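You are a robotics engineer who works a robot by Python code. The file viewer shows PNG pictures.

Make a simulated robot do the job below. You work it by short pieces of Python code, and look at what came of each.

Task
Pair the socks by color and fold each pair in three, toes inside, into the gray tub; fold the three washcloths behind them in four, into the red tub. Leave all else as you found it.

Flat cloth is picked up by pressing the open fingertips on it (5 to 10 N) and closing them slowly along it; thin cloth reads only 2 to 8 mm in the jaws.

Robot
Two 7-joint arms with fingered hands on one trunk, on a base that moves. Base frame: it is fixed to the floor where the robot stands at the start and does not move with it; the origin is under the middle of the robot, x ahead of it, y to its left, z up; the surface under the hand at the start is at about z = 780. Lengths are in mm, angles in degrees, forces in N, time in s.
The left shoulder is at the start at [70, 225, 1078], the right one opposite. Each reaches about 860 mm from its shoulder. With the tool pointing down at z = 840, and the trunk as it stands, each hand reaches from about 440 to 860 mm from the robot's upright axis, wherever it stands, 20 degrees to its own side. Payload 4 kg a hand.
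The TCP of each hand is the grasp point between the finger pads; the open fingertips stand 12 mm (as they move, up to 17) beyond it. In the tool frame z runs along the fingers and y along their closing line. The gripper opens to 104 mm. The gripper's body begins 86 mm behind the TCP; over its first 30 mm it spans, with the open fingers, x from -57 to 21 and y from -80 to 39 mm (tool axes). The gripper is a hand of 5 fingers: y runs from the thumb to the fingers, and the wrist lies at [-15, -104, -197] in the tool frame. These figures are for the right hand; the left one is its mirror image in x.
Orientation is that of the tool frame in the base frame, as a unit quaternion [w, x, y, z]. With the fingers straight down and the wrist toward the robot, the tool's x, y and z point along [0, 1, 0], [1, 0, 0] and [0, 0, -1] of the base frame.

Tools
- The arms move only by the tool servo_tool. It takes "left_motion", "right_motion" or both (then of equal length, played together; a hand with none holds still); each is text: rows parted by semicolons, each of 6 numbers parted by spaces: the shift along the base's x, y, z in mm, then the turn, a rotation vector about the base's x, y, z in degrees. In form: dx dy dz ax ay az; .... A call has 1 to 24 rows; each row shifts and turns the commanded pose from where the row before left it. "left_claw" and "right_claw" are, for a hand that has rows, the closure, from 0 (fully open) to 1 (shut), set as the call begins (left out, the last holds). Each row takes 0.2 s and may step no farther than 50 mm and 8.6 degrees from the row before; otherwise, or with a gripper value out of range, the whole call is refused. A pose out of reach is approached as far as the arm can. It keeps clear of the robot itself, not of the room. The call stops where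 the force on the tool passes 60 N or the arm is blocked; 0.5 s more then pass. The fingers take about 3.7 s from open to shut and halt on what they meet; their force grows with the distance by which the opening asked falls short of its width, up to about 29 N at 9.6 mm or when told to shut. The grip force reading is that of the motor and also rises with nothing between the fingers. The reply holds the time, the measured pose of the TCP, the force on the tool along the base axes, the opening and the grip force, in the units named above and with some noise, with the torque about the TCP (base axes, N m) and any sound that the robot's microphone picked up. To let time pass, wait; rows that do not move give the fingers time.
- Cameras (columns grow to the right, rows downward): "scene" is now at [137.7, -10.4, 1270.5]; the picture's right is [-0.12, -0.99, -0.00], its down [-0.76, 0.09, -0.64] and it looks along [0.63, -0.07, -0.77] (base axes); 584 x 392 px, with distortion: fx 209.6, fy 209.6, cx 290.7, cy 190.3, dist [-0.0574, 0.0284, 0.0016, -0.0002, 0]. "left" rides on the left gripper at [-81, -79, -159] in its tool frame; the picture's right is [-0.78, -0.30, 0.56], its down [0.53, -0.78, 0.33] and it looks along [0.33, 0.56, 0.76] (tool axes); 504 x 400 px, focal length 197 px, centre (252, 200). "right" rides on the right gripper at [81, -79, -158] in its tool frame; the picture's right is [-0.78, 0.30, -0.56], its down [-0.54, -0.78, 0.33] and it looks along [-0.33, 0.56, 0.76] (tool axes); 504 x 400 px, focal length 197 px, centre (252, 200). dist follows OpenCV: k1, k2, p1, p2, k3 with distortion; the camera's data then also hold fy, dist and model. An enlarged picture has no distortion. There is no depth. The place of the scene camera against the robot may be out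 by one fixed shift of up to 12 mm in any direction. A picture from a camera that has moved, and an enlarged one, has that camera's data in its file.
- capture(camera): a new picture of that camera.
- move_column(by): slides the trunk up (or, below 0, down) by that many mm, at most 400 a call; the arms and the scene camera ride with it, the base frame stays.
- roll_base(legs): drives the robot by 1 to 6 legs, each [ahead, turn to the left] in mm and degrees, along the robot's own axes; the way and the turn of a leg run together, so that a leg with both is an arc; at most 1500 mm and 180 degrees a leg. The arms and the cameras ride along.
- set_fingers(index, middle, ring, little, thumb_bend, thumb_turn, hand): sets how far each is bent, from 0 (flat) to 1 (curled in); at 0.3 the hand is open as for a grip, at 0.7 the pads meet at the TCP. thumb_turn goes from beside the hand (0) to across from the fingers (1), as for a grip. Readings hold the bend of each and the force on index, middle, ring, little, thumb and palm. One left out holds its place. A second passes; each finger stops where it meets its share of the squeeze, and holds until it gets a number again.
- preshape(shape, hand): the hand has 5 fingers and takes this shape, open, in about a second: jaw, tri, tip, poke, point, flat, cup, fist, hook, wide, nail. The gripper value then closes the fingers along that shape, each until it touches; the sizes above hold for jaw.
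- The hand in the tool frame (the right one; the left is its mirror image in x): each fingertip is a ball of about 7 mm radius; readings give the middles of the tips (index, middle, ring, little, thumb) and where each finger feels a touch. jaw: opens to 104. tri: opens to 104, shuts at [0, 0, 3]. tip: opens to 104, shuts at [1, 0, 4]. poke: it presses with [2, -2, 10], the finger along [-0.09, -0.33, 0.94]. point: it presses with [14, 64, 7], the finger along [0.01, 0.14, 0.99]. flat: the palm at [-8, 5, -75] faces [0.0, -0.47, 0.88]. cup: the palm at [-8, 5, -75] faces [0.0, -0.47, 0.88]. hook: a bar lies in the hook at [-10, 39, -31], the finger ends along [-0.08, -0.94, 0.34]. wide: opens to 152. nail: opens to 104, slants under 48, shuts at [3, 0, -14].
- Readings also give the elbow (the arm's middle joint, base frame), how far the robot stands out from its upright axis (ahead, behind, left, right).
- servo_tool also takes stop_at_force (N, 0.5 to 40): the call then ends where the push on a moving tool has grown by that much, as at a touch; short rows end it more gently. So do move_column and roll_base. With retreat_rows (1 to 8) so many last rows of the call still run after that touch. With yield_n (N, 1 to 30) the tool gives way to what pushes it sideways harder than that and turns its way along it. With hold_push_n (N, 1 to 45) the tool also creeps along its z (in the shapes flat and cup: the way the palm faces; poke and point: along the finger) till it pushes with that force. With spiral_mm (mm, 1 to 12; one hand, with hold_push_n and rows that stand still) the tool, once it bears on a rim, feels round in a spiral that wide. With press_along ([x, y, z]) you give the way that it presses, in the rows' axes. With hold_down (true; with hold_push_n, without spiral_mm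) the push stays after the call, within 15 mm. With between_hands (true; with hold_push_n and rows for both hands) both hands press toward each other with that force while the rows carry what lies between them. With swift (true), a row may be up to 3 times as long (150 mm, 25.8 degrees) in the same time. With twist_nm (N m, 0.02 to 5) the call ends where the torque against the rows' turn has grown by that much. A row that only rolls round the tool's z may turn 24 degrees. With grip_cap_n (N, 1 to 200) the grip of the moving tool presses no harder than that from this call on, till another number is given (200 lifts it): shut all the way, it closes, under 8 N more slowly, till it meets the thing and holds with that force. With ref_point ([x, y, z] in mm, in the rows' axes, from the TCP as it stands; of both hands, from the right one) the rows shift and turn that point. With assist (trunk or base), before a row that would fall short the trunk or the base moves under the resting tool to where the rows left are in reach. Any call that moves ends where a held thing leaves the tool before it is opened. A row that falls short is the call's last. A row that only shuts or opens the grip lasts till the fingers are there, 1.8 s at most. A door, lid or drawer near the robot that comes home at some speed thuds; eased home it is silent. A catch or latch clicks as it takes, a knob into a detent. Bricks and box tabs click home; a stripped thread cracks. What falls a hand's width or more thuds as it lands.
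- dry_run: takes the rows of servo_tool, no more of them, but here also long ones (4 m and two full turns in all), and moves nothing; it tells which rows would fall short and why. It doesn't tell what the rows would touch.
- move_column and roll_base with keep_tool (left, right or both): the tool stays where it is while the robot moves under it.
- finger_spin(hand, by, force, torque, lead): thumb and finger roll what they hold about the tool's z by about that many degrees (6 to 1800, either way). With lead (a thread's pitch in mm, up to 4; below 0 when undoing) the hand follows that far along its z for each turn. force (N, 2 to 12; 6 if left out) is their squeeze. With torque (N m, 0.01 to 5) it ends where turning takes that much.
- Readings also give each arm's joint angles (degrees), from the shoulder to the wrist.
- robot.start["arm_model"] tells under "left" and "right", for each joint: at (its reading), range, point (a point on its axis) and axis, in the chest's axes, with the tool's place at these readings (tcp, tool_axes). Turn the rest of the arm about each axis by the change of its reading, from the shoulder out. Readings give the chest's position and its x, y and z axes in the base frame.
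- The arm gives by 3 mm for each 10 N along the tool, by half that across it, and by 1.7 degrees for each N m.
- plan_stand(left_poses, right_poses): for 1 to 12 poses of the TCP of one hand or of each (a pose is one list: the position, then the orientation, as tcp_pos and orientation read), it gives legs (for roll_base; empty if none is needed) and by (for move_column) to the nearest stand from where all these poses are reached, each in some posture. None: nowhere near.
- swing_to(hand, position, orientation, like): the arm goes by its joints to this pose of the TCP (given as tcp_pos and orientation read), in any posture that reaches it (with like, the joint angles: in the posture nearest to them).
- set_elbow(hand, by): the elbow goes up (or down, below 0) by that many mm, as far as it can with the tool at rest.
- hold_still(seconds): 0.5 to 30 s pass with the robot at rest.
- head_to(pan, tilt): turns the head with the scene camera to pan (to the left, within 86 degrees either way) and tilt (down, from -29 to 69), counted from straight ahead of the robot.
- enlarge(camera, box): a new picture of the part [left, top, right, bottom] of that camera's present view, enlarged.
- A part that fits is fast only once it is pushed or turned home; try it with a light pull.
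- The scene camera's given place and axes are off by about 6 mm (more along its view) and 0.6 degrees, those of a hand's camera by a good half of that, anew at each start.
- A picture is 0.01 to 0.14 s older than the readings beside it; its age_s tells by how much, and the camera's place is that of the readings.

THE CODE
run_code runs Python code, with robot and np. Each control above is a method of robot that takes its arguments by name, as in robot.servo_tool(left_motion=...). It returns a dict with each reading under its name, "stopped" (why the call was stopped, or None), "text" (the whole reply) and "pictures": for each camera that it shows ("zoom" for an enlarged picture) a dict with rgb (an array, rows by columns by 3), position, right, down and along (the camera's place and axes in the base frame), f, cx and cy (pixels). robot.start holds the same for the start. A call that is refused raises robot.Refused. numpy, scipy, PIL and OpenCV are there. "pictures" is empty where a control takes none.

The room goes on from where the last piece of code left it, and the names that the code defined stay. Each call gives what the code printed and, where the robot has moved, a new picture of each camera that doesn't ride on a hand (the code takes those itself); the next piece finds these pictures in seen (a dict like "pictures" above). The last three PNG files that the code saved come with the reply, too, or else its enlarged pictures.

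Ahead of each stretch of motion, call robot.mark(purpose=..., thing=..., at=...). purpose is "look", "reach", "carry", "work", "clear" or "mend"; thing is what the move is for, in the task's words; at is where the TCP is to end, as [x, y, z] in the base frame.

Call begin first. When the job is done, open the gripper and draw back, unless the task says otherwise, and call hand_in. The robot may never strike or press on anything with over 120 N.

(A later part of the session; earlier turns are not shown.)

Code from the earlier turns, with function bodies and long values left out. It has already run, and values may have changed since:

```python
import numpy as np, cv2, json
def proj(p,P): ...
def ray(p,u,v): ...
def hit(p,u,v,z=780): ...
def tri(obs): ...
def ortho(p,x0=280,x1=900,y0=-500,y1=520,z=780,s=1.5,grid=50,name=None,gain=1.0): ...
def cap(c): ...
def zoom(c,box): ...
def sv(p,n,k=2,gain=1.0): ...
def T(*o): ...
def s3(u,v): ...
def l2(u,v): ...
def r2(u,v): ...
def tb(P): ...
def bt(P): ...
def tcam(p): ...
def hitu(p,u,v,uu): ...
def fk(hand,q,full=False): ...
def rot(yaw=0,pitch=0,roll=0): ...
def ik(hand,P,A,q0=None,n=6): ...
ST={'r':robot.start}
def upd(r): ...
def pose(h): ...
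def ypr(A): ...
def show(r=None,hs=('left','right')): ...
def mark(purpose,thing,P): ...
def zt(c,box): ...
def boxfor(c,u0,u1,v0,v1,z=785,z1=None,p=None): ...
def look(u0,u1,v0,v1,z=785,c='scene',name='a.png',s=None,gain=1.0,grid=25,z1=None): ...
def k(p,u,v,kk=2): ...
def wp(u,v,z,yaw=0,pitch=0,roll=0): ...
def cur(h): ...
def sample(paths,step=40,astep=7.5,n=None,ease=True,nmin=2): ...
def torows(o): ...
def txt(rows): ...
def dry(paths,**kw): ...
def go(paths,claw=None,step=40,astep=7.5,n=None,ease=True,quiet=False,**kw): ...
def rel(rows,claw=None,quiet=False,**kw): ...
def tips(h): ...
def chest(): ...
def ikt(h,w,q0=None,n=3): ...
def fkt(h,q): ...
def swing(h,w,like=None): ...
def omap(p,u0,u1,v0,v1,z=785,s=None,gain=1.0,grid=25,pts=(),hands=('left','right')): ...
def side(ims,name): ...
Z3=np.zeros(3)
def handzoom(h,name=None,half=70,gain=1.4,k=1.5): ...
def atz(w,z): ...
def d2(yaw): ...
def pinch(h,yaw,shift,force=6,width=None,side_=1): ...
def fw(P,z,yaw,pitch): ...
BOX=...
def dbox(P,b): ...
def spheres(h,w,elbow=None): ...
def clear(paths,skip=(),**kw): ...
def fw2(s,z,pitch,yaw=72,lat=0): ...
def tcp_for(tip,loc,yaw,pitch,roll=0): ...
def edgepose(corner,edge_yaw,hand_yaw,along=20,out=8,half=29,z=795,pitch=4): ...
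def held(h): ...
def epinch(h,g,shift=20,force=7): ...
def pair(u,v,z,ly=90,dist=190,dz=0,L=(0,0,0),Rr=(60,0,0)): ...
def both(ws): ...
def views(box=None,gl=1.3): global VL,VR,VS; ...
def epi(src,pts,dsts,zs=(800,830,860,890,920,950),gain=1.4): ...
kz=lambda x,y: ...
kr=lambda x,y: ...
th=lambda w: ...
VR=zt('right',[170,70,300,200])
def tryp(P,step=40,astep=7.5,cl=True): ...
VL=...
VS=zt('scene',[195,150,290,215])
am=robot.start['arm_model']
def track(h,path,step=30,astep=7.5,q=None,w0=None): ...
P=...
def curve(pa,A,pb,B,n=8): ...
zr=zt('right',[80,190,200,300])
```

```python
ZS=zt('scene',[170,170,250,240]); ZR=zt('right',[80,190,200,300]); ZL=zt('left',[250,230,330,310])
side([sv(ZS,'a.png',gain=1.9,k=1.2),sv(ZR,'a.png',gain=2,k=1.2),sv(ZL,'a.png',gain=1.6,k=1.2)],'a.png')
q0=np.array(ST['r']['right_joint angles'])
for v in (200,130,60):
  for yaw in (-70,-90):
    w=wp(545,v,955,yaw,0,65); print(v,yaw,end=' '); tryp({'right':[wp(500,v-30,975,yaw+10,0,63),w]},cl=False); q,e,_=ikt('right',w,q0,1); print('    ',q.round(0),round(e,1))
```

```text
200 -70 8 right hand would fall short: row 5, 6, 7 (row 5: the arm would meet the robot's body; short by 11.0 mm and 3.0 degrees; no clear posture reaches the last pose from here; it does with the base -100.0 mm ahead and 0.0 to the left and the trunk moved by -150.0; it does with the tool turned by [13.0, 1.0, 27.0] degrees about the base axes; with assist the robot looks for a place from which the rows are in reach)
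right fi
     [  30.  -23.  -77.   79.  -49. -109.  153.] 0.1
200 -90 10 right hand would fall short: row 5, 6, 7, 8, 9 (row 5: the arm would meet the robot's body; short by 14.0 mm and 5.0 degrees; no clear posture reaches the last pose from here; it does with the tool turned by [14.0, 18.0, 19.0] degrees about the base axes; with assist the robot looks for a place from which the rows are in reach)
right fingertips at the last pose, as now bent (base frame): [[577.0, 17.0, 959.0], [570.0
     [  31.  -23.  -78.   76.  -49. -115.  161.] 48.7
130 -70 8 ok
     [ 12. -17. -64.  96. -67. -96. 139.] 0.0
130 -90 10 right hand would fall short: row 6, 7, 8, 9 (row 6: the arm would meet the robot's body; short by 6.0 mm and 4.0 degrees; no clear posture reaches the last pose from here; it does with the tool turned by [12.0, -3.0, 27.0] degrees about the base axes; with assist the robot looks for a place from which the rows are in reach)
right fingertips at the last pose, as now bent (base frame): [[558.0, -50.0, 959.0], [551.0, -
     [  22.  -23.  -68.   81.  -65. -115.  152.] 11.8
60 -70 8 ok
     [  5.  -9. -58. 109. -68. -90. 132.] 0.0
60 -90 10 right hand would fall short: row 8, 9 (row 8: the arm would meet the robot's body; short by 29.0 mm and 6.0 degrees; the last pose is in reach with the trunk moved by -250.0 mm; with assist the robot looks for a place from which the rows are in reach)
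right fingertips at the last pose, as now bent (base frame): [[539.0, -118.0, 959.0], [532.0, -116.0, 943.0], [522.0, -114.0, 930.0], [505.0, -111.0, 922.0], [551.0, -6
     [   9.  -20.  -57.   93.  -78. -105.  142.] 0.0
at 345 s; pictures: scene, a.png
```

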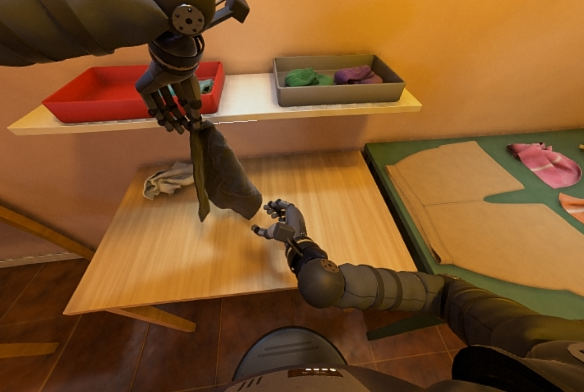

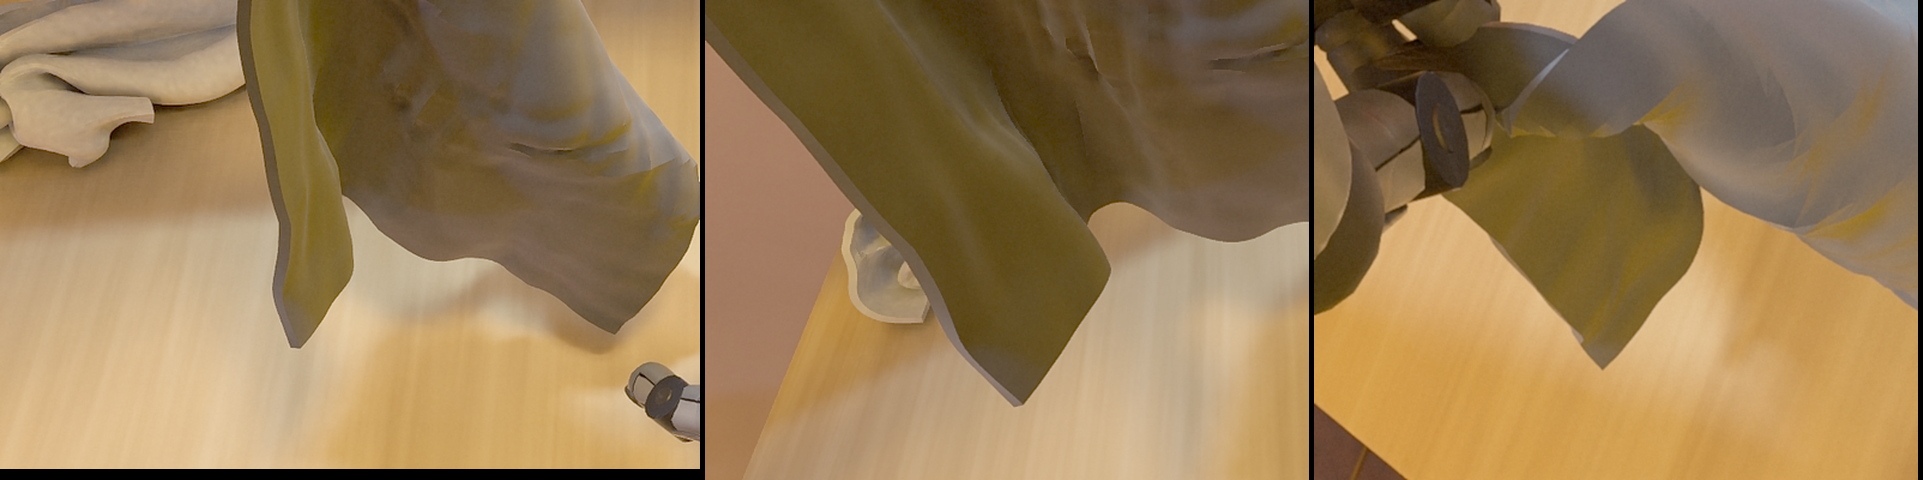

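```python
ks=lambda x,y:k(ZS,x,y,1.2); kr=lambda x,y:k(ZR,x-705,y,1.2); kl=lambda x,y:k(ZL,x-1314,y,1.2)
T(ks(296,348),kr(1021,405),kl(1603,369)); T(ks(353,264),kr(1111,270),kl(1702,235)); T(ks(274,288),kr(958,347))
import time; time.sleep(2)
ZS=zt('scene',[170,170,250,240]); ZR=zt('right',[80,190,200,300]); ZL=zt('left',[250,230,330,310])
side([sv(ZS,'a.png',gain=1.9,k=1.2),sv(ZR,'a.png',gain=2,k=1.2),sv(ZL,'a.png',gain=1.6,k=1.2)],'a.png')
```

```text
[517. 197. 944.] [array([ 0.3, -3.5]), array([3.4, 3.1]), array([-2.5,  0.3])]
[567. 188. 926.] [array([-1.5, -3.7]), array([2.4, 3.1]), array([0.1, 1.4])]
[527. 199. 968.] [array([-0.2,  0.2]), array([-0. , -0.2])]
at 345 s; pictures: a.png
```

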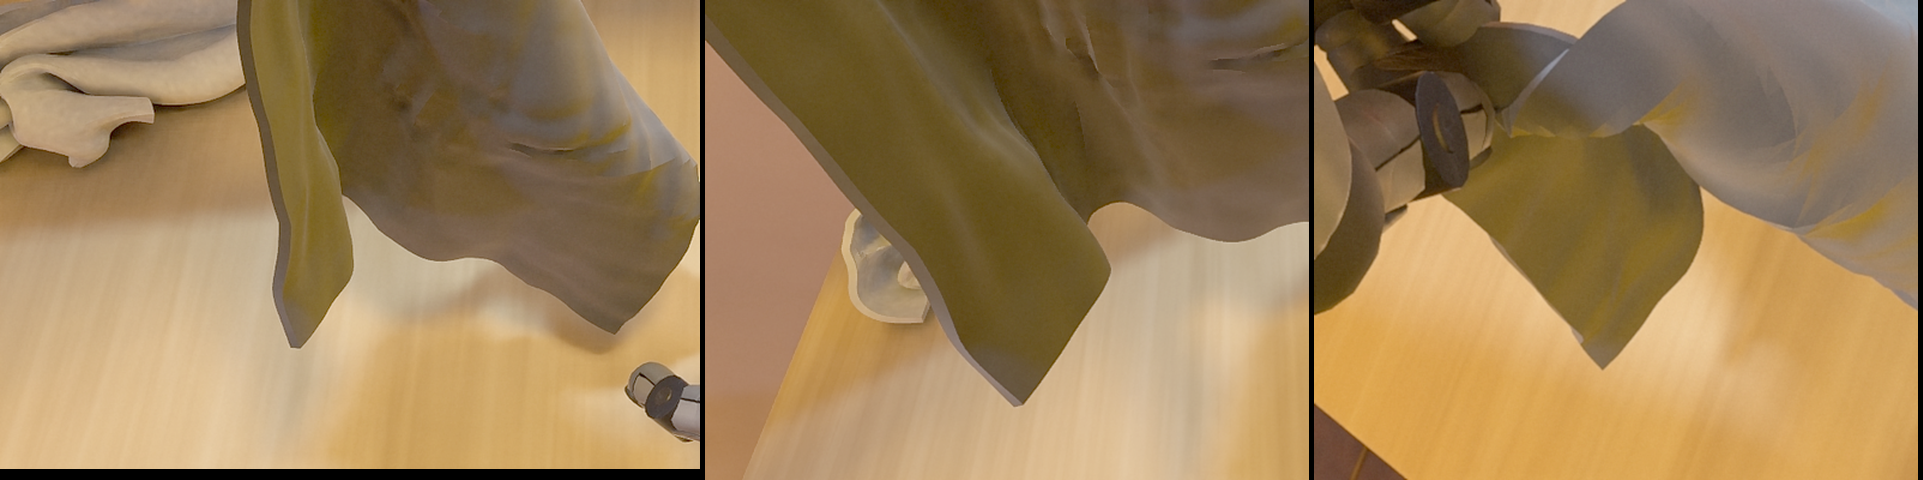

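```python
zt_=rot(-68,0,66)[:,2]; Gp=np.array([548,103,952.]); pre=Gp-62*zt_; print(pre)
P={'left':[wp(600,70,1170,52,0,0)],'right':[wp(*pre,-68,0,66)]}
if tryp(P):
    mark('reach','dark gray washcloth',Gp)
    r=go(P,n=10); time.sleep(2)
    ZS=zt('scene',[205,175,285,245]); ZR=zt('right',[140,150,280,290]); ZL=zt('left',[250,230,330,310])
    side([sv(ZS,'a.png',gain=1.9,k=1.2),sv(ZR,'a.png',gain=2,k=1.2),sv(ZL,'a.png',gain=1.6,k=1.2)],'a.png')
```

```text
[495.48447488  81.78235059 977.21767187]
left {'red': (61, 0)}
right {}
hands (196, 4)
7 ok
t 347.0 stopped None
  left [ 599.6   69.3 1170.4] [51.7 -0.   0.3] F [1.4 0.9 0.8] w 0.0 gf 28.9 ff [0.0, 0.0, 0.0, 0.1, 0.0, 0.0] q [126, 12, -105, 92, 94, -104, 122]
  right [494.9  81.4 977.2] [-67.9   0.2  65.8] F [-1.3 -1.4  0.5] w 44.5 gf 0.1 ff [0.0, 0.0, 0.0, 0.0, 0.1, 0.0] q [20, -4, -77, 114, -59, -113, 138]
at 349 s; pictures: scene, a.png
```

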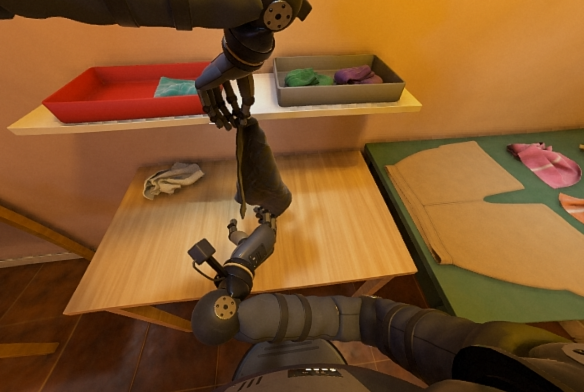

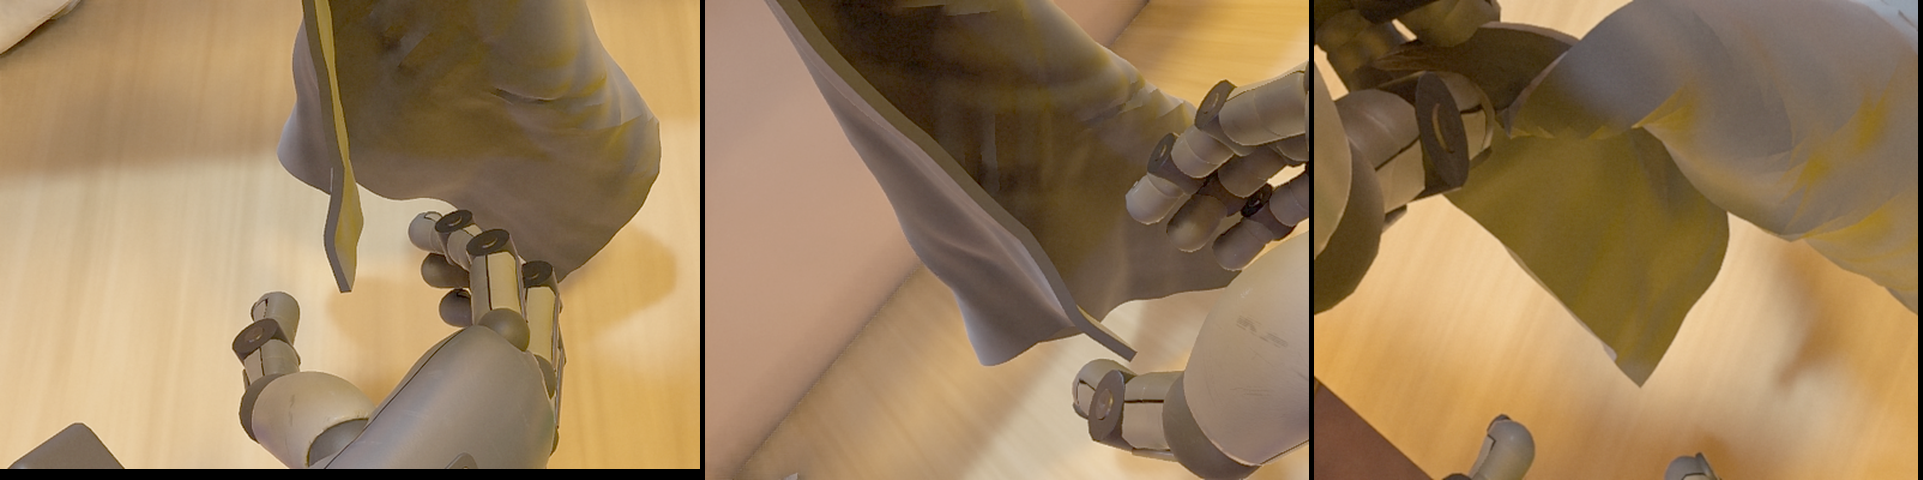

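```python
C=T(ks(345,291),kr(1134,356),kl(1641,386)); T(kr(1134,356),kl(1641,386)); T(ks(345,291),kl(1641,386))
D=T(ks(363,226),kl(1728,235)); E=T(ks(330,247),kr(1075,315))
print(tips('right').round(0))
ZS=zt('scene',[205,175,285,245]); ZR=zt('right',[140,150,280,290]); ZL=zt('left',[250,230,330,310])
side([sv(ZS,'a.png',gain=1.9,k=1.2),sv(ZR,'a.png',gain=2,k=1.2),sv(ZL,'a.png',gain=1.6,k=1.2)],'a.png')
```

```text
[517.  92. 941.] [array([-3.9, -1.7]), array([ 4.3, -1.4]), array([ 0.8, -0.3])]
[517.  93. 942.] [array([ 1.8, -1.1]), array([-1.5, -1.9])]
[517.  91. 940.] [array([-2.3, -0.4]), array([2.3, 1.9])]
[568.  92. 912.] [array([-6.2, -1.4]), array([6.8, 5.1])]
[522.  94. 968.] [array([-5.5, -5. ]), array([ 8.8, -0.7])]
[[512.  57. 981.]
 [506.  55. 966.]
 [496.  49. 953.]
 [480.  41. 944.]
 [486. 110. 976.]]
at 350 s; pictures: a.png
```

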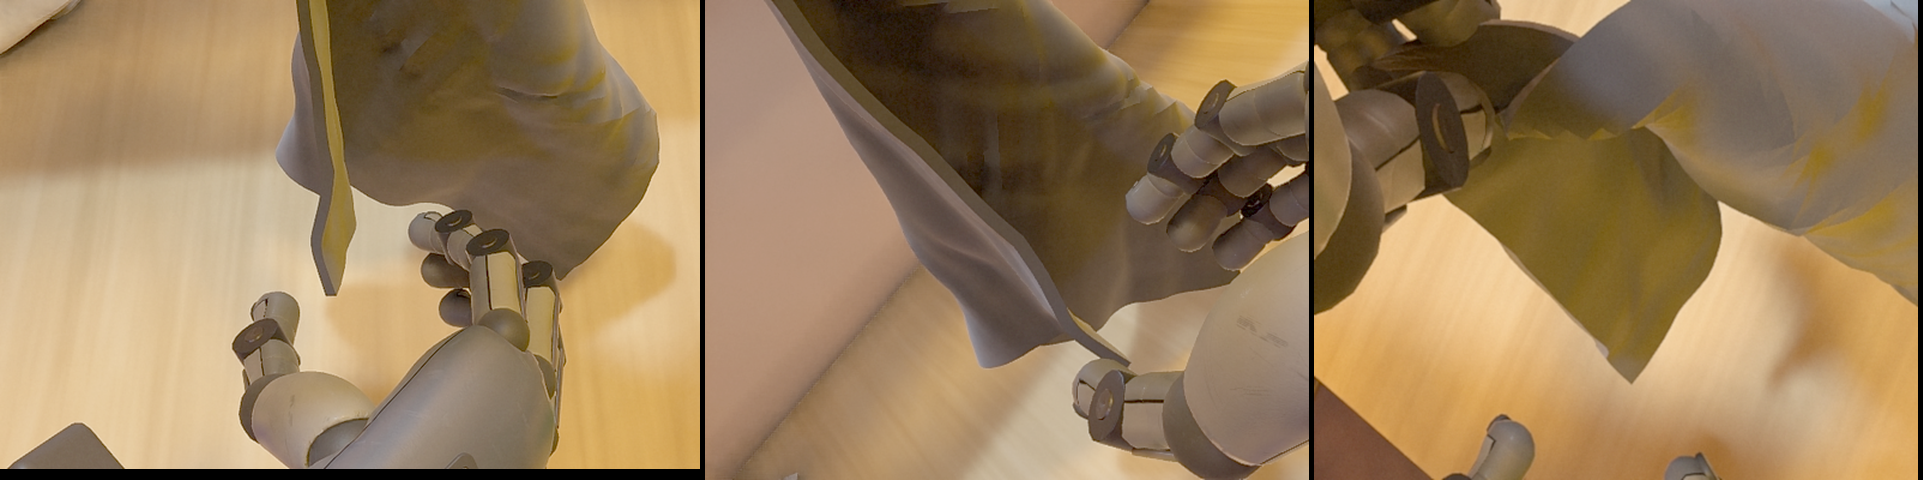

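```python
P={'right':[wp(541,95,951,-68,0,66)]}
if tryp(P,cl=False):
    mark('reach','dark gray washcloth',P['right'][0][:3])
    r=go(P,n=4,quiet=True); a=handzoom('right','c.png',half=70,k=1.5,gain=2)
    r=rel({'right':[Z3]*2},claw={'right':1}); print(held('right'),r['right_fingertips'])
    b=handzoom('right','c.png',half=70,k=1.5,gain=2); side([a,b],'c.png')
    ZL=zt('left',[250,230,330,310]); sv(ZL,'a.png',gain=1.6,k=1.5)
```

```text
4 ok
t 354.9 stopped None
  right [541.6  95.3 950.7] [-67.9  -0.2  66.1] F [-1.   0.6  0.8] w 0.0 gf 28.5 ff [0.0, 0.0, 0.0, 0.1, 0.0, 0.0] q [29, -3, -78, 104, -47, -111, 149]
True [[5.8, 4.9, 4.5], [-9.6, 0.9, 4.6], [-26.9, -0.6, -0.3], [-43.3, 1.0, -12.2], [1.0, -7.5, 3.6]]
at 355 s; pictures: scene, c.png, a.png
```

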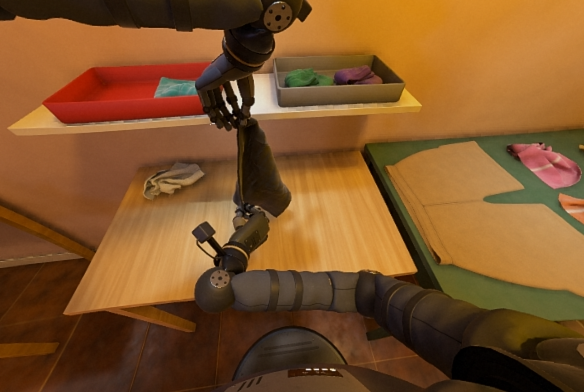

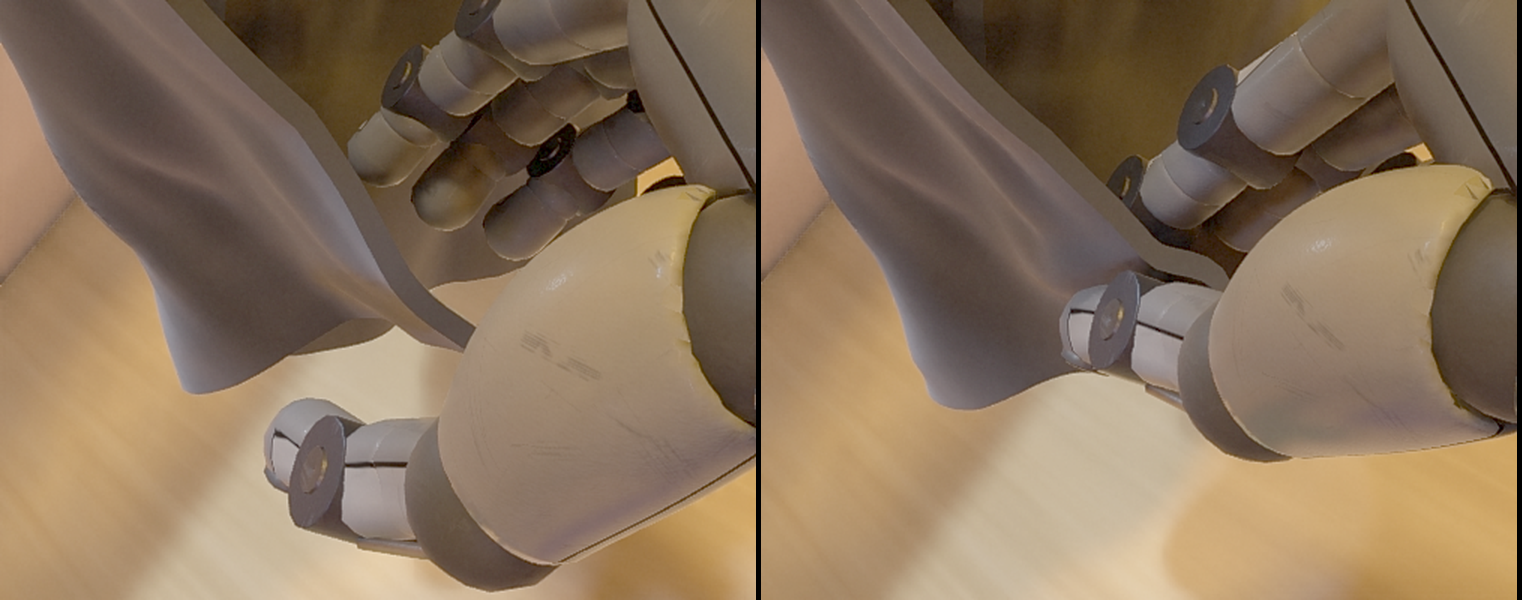

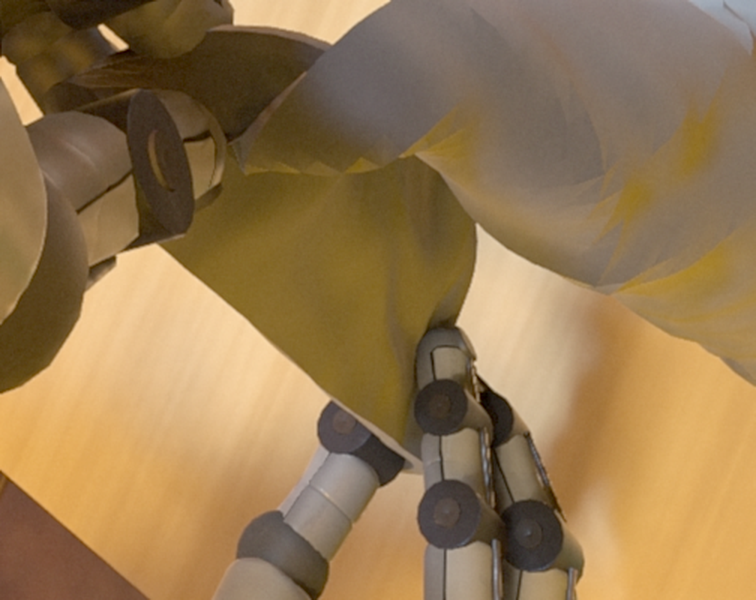

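```python
def off(L,d,dist): d=np.array(d,float); return np.array(L[:3])+dist*d/np.linalg.norm(d)
Ls=[wp(595,85,1150,15,0,0),wp(590,105,1125,-22,0,0),wp(585,115,1108,-53,0,0),wp(580,120,1100,-80,0,0)]
Rs=[wp(*off(Ls[0],(-45,-60,-208),220),-45,0,50),wp(*off(Ls[1],(-25,-150,-160),216),-25,0,35),wp(*off(Ls[2],(-8,-207,-78),213),-10,0,17),wp(*off(Ls[3],(0,-1,0),213),0,0,0)]
P={'left':Ls,'right':Rs}
if tryp(P):
    mark('work','dark gray washcloth',Ls[-1][:3])
    r=go(P,step=25,astep=7); time.sleep(1); views([180,90,380,280],gl=1.7)
```

```text
left {'shelf': (40, 12), 'red': (39, 9)}
right {'shelf': (44, 18), 'gray': (61, 18)}
hands (105, 19)
20 ok
t 359.8 stopped None
  left [ 580.6  118.9 1100.7] [-79.6   0.5  -0.1] F [ 0.7 -1.7  1.6] w 0.0 gf 28.9 ff [0.0, 0.0, 0.0, 0.0, 0.1, 0.1] q [103, 47, -91, 101, 117, -63, -29]
  right [ 579.4  -92.6 1100.6] [ 0.2  0.  -0.2] F [-0.8  6.1 -1. ] w 0.0 gf 28.6 ff [0.0, 0.0, 0.0, 0.0, 0.1, 0.0] q [79, 34, -59, 120, 55, -107, 70]
at 361 s; pictures: scene, a.png, b.png, c.png
```

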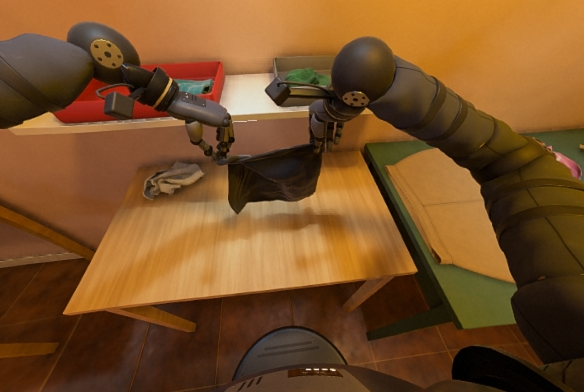

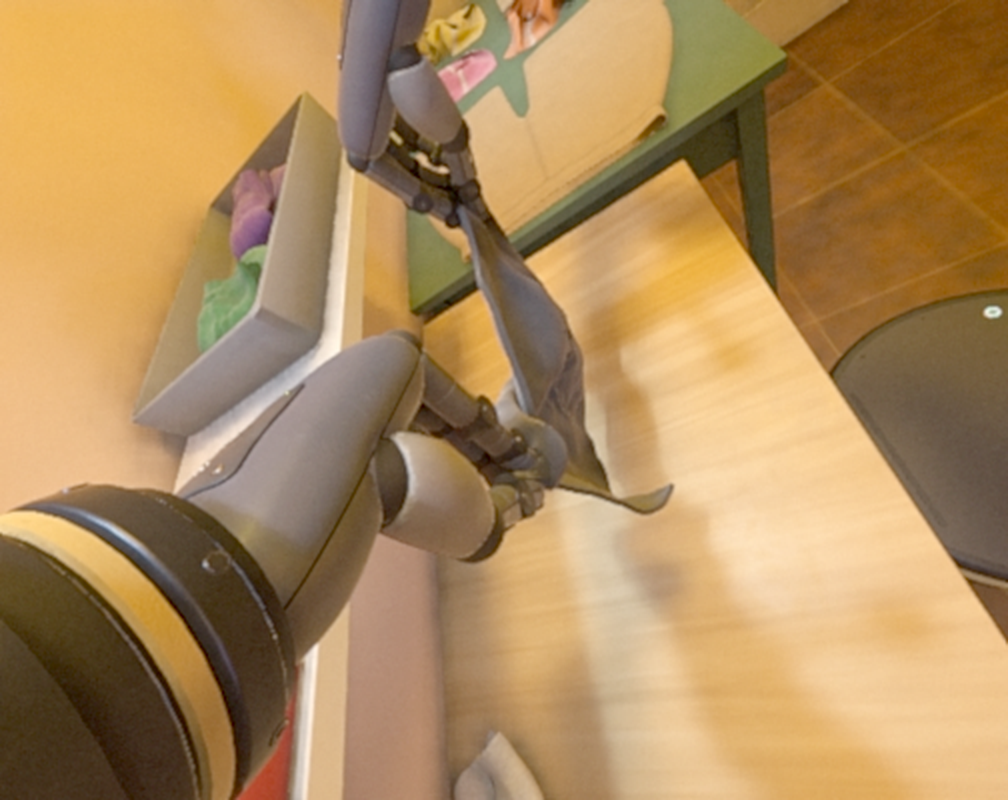

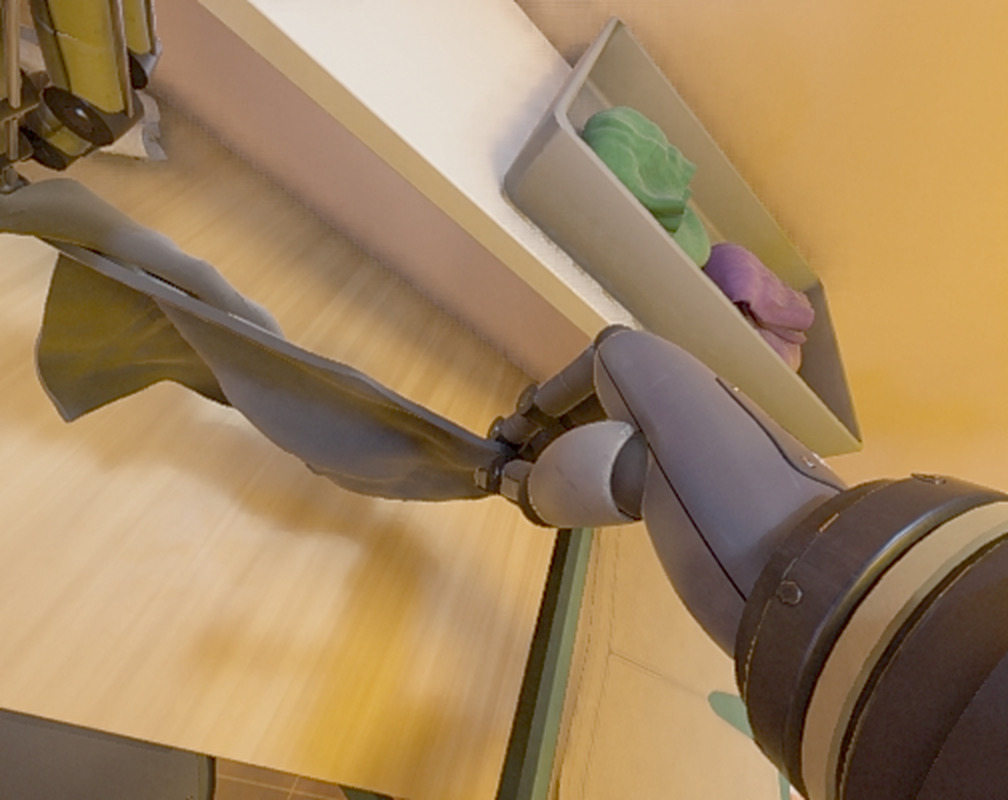

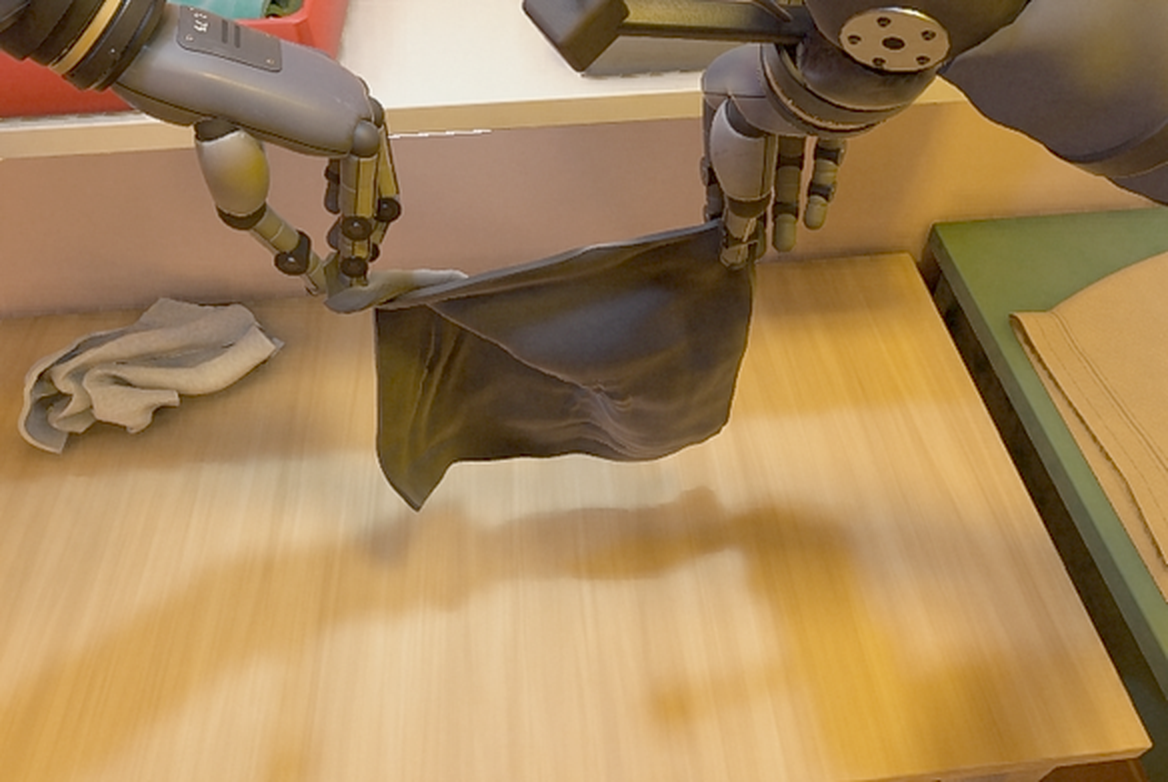

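```python
ZS=zt('scene',[200,135,270,185]); sv(ZS,'a.png',gain=2)
ZL=zt('left',[220,160,330,265]); sv(ZL,'b.png',gain=1.7)
ZR=zt('right',[0,70,150,220]); sv(ZR,'c.png',gain=1.9)
```

```text
at 364 s; pictures: a.png, b.png, c.png
```

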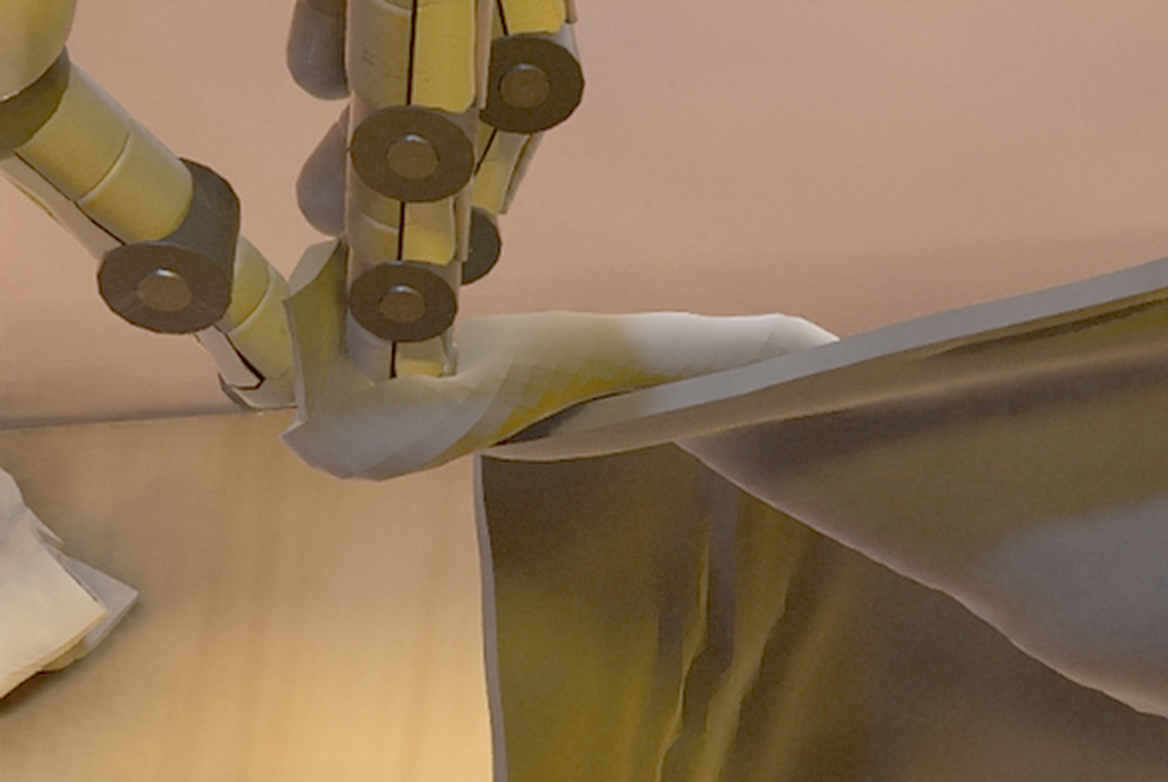

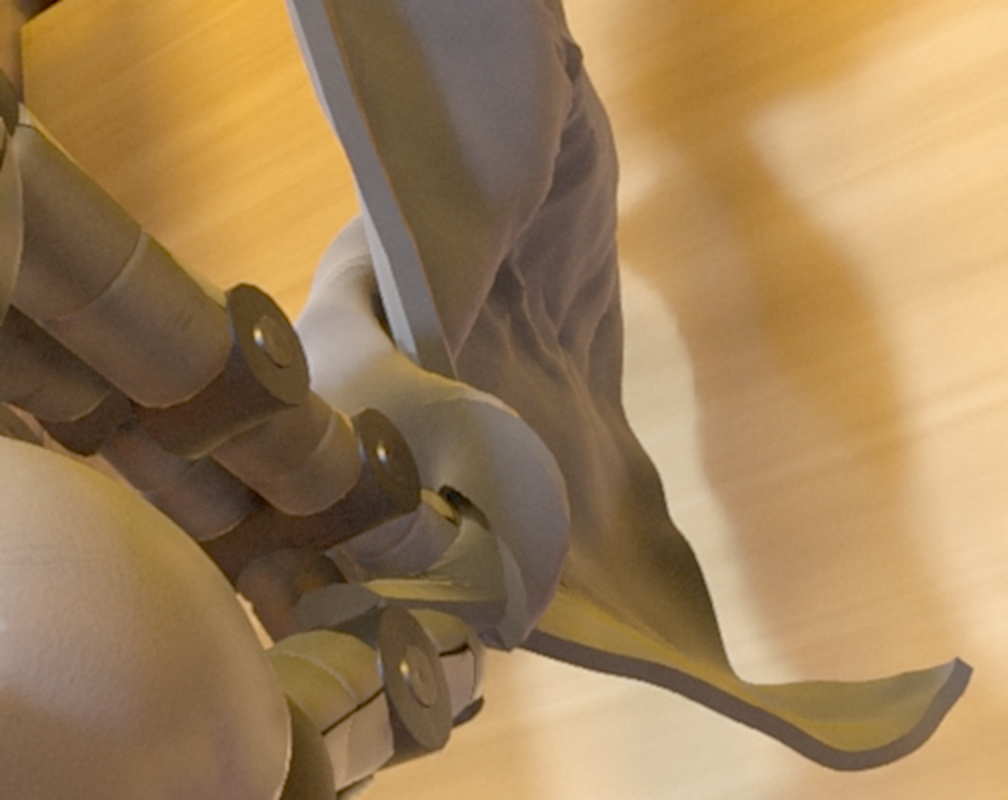

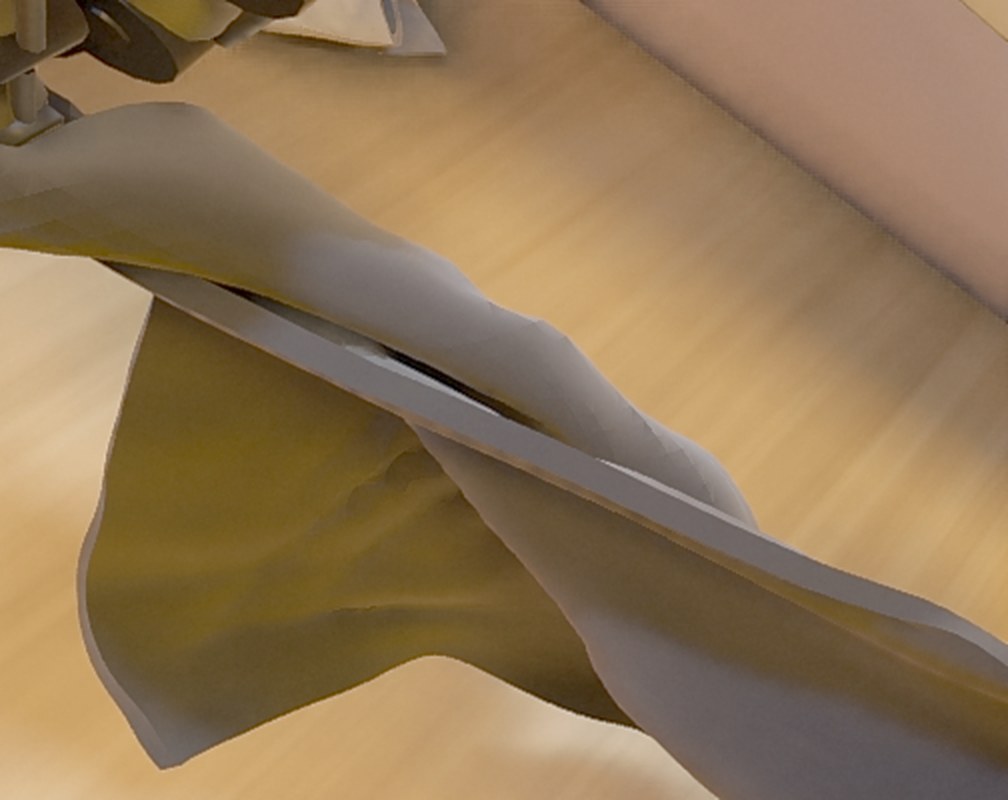

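```python
def chk(L,Rr,qL=None,qR=None):
    qL=np.array([126,12,-105,92,94,-104,122.]) if qL is None else qL; qR=np.array([60,34,-70,120,30,-90,80.]) if qR is None else qR
    a,ea,_=ikt('left',L,qL,1); b,eb,_=ikt('right',Rr,qR,1)
    sl=spheres('left',L,fkt('left',a)[2][3]); sr=spheres('right',Rr,fkt('right',b)[2][3])
    dh=min(np.linalg.norm(c1-c2)-r1-r2 for c1,r1 in sl for c2,r2 in sr)
    ds=min(dbox(c,BOX[n])-r_ for c,r_ in sl+sr for n in ('shelf','red','gray'))
    print(L[:].round(0),a.round(0),round(ea,1),'|',b.round(0),round(eb,1),'hands',round(dh),'shelf',round(ds))
for ly,Lr,Rr in [(90,(75,-25,0),(0,0,15)),(90,(75,-15,-20),(10,0,25)),(65,(55,-20,0),(-20,0,20)),(65,(55,-15,-15),(-15,0,25)),(50,(40,-15,0),(-30,0,25))]:
    print(ly)
    for u,v,z in [(500,60,1080),(620,20,890),(530,60,812)]:
        chk(*pair(u,v,z,ly,215,0,Lr,Rr))
```

```text
90
[ 500.  168. 1080.   75.  -25.    0.] [ 125.   41. -113.  120.  107.  -89.  146.] 0.0 | [107.  43. -93. 137.  65. -78. 104.] 0.0 hands 110 shelf 109
[620. 128. 890.  75. -25.   0.] [  87.   28. -102.   91.   79.  -85.  139.] 0.0 | [ 56.  43. -72. 112.  35. -66.  75.] 0.0 hands 110 shelf 13
[530. 168. 812.  75. -25.   0.] [ 66.  40. -92. 108.  60. -89. 145.] 0.0 | [ 34.  38. -68. 119.  13. -71.  80.] 0.0 hands 110 shelf 116
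90
[ 500.  168. 1080.   75.  -15.  -20.] [ 140.   34. -126.  134.   94.  -78.  172.] 0.2 | [ 90.  53. -79. 137.  66. -67.  88.] 0.0 hands 115 shelf 118
[620. 128. 890.  75. -15. -20.] [  69.   30.  -85.  105.   45. -100.  156.] 0.0 | [ 47.  46. -61. 108.  50. -52.  56.] 0.0 hands 115 shelf 33
[530. 168. 812.  75. -15. -20.] [  30.   34.  -59.  118.   15. -107.  142.] 0.0 | [ 30.  44. -62. 116.  26. -51.  67.] 0.0 hands 115 shelf 151
65
[ 545.  157. 1080.   55.  -20.    0.] [ 122.   36. -111.  112.   99.  -90.  125.] 0.0 | [ 118.   31. -100.  144.   70.  -88.  142.] 5.0 hands 110 shelf 92
[665. 117. 890.  55. -20.   0.] [  86.   22. -101.   80.   73.  -84.  116.] 0.0 | [ 54.  42. -78. 123.  22. -82. 106.] 0.0 hands 110 shelf 2
[575. 157. 812.  55. -20.   0.] [ 72.  35. -97.  99.  57. -85. 125.] 0.0 | [ 14.  28. -58. 126.  -8. -86.  90.] 0.0 hands 110 shelf 106
65
[ 545.  157. 1080.   55.  -15.  -15.] [ 119.   43. -106.  124.   85.  -88.  141.] 0.0 | [109.  37. -93. 144.  65. -86. 133.] 16.2 hands 107 shelf 109
[665. 117. 890.  55. -15. -15.] [ 76.  29. -90.  94.  51. -85. 130.] 0.0 | [ 43.  44. -66. 124.  20. -74.  97.] 0.0 hands 107 shelf 4
[575. 157. 812.  55. -15. -15.] [ 54.  40. -81. 110.  34. -89. 132.] 0.0 | [ 15.  34. -59. 127.  -4. -76.  93.] 0.0 hands 107 shelf 119
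50
[ 569.  142. 1080.   40.  -15.    0.] [ 119.   33. -109.  110.   92.  -88.  112.] 0.0 | [ 122.   19. -100.  144.   76.  -92.  163.] 13.1 hands 111 shelf 63
[689. 102. 890.  40. -15.   0.] [ 84.  19. -99.  77.  65. -82. 102.] 0.0 | [ 43.  36. -71. 127.  11. -93. 113.] 0.0 hands 111 shelf -4
[599. 142. 812.  40. -15.   0.] [ 71.  31. -97.  97.  51. -84. 112.] 0.0 | [  8.  24. -60. 127. -20. -90. 100.] 0.0 hands 111 shelf 108
at 364 s; pictures: none, as the robot has not moved
```

```python
W=[pair(565,20,1100,90,203,0,(-35,-8,0),(0,0,6)),pair(540,25,1095,90,203,0,(20,-16,-4),(0,0,12)),pair(515,30,1090,90,208,0,(78,-20,-10),(0,0,16))]
P=both(W)
if tryp(P,astep=8.4):
    mark('mend','dark gray washcloth',W[-1][0][:3])
    r=go(P,step=25,astep=8); time.sleep(1); views([170,110,370,300],gl=1.7)
```

```text
left {'shelf': (51, 6), 'red': (57, 0)}
right {'shelf': (45, 0), 'gray': (62, 0)}
hands (25, 10)
22 ok
t 369.8 stopped None
  left [ 514.2  134.7 1089.7] [ 78.  -20.3 -10. ] F [ 0.7 -0.4  0.9] w 0.0 gf 28.1 ff [0.1, 0.1, 0.0, 0.1, 0.0, 0.1] q [128, 34, -113, 121, 103, -87, 162]
  right [ 515.3  -74.3 1090. ] [-0.4  0.1 16.1] F [0.8 0.  0.1] w 0.0 gf 28.9 ff [0.0, 0.0, 0.0, 0.1, 0.0, 0.0] q [75, 44, -58, 136, 61, -96, 87]
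at 371 s; pictures: scene, a.png, b.png, c.png
```

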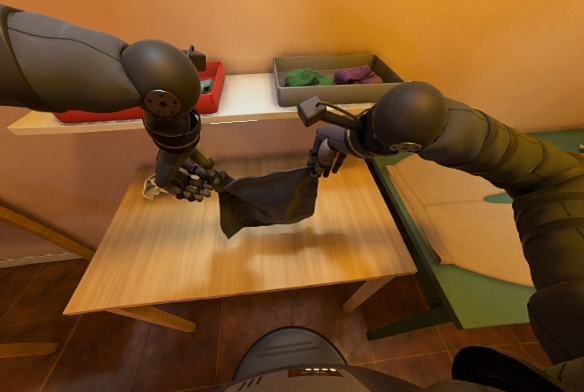

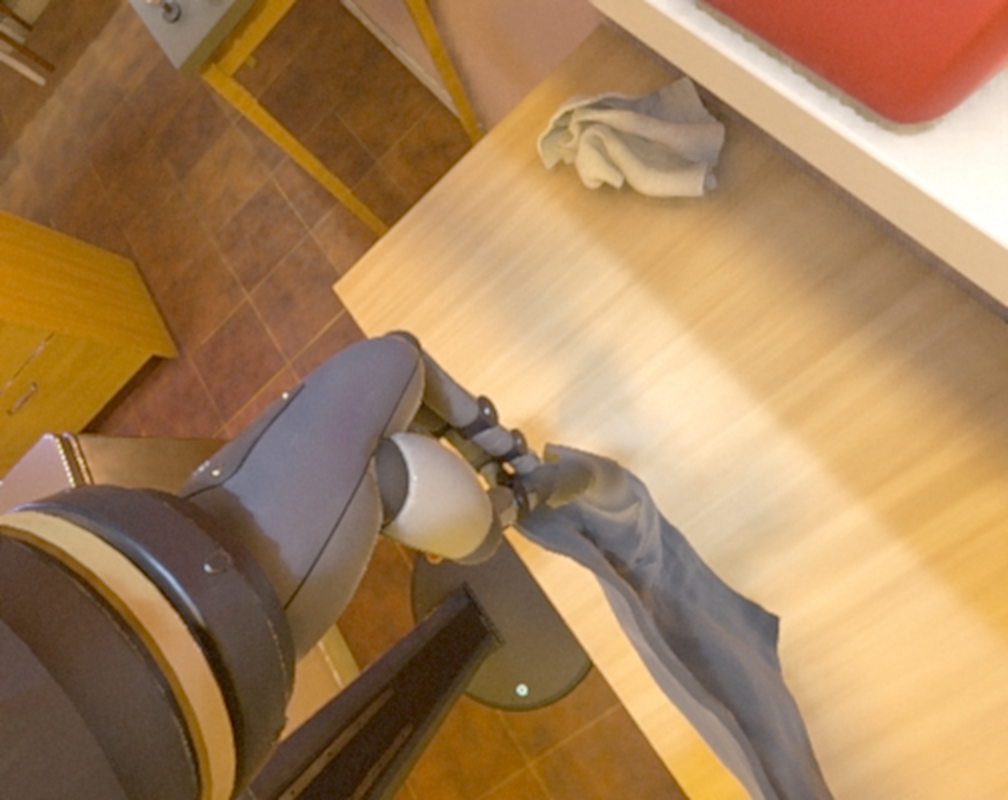

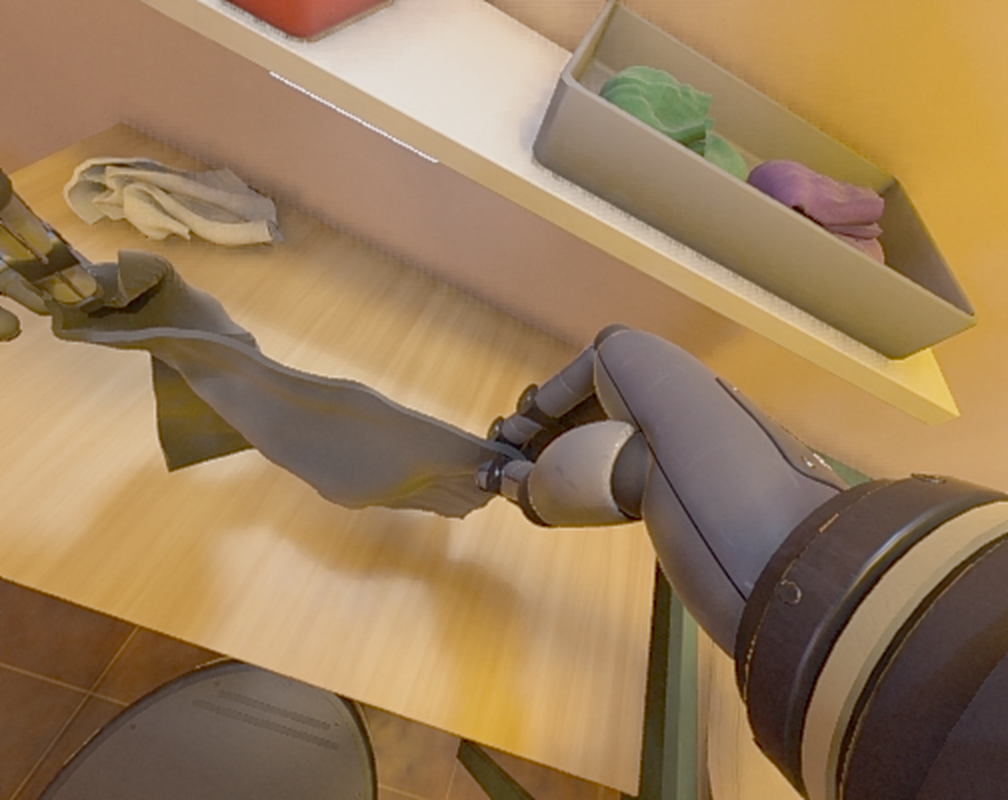

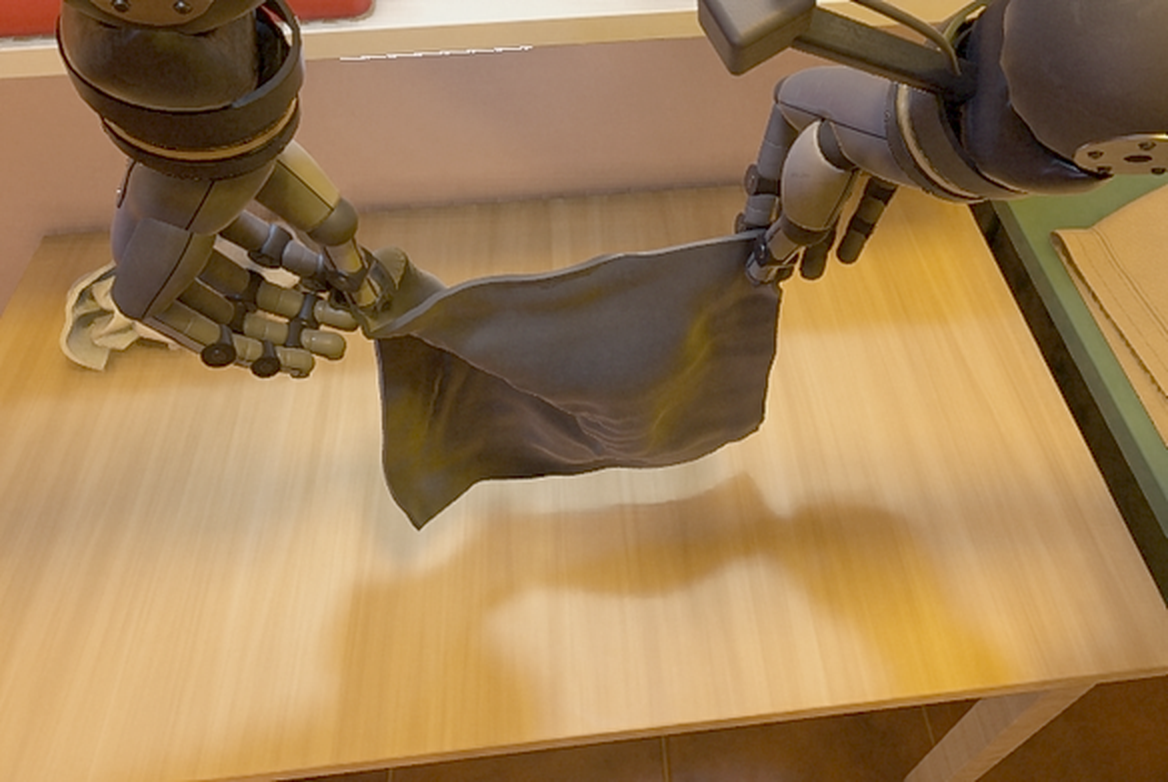

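```python
ZS=zt('scene',[190,155,260,205]); ZL=zt('left',[230,200,340,300]); ZR=zt('right',[0,100,130,210])
side([sv(ZS,'a.png',gain=2,k=1.5),sv(ZL,'a.png',gain=1.8,k=1.6)],'a.png'); sv(ZR,'b.png',gain=2)
T(k(VS,419,529),k(VR,169,471)); T(k(VS,762,430),k(VR,461,518)); T(k(VS,762,430),k(VL,778,616)); T(k(VS,475,481),k(VR,252,450))
```

```text
[489. 140. 894.] [array([-2. , -1.2]), array([1.1, 1.6])]
[550. -98. 876.] [array([-3.2, -0. ]), array([2. , 1.2])]
[ 576. -104.  825.] [array([-4.8,  3.6]), array([5.7, 3.8])]
[535. 109. 869.] [array([-1.2, -0.7]), array([0.6, 0.9])]
at 372 s; pictures: a.png, b.png
```

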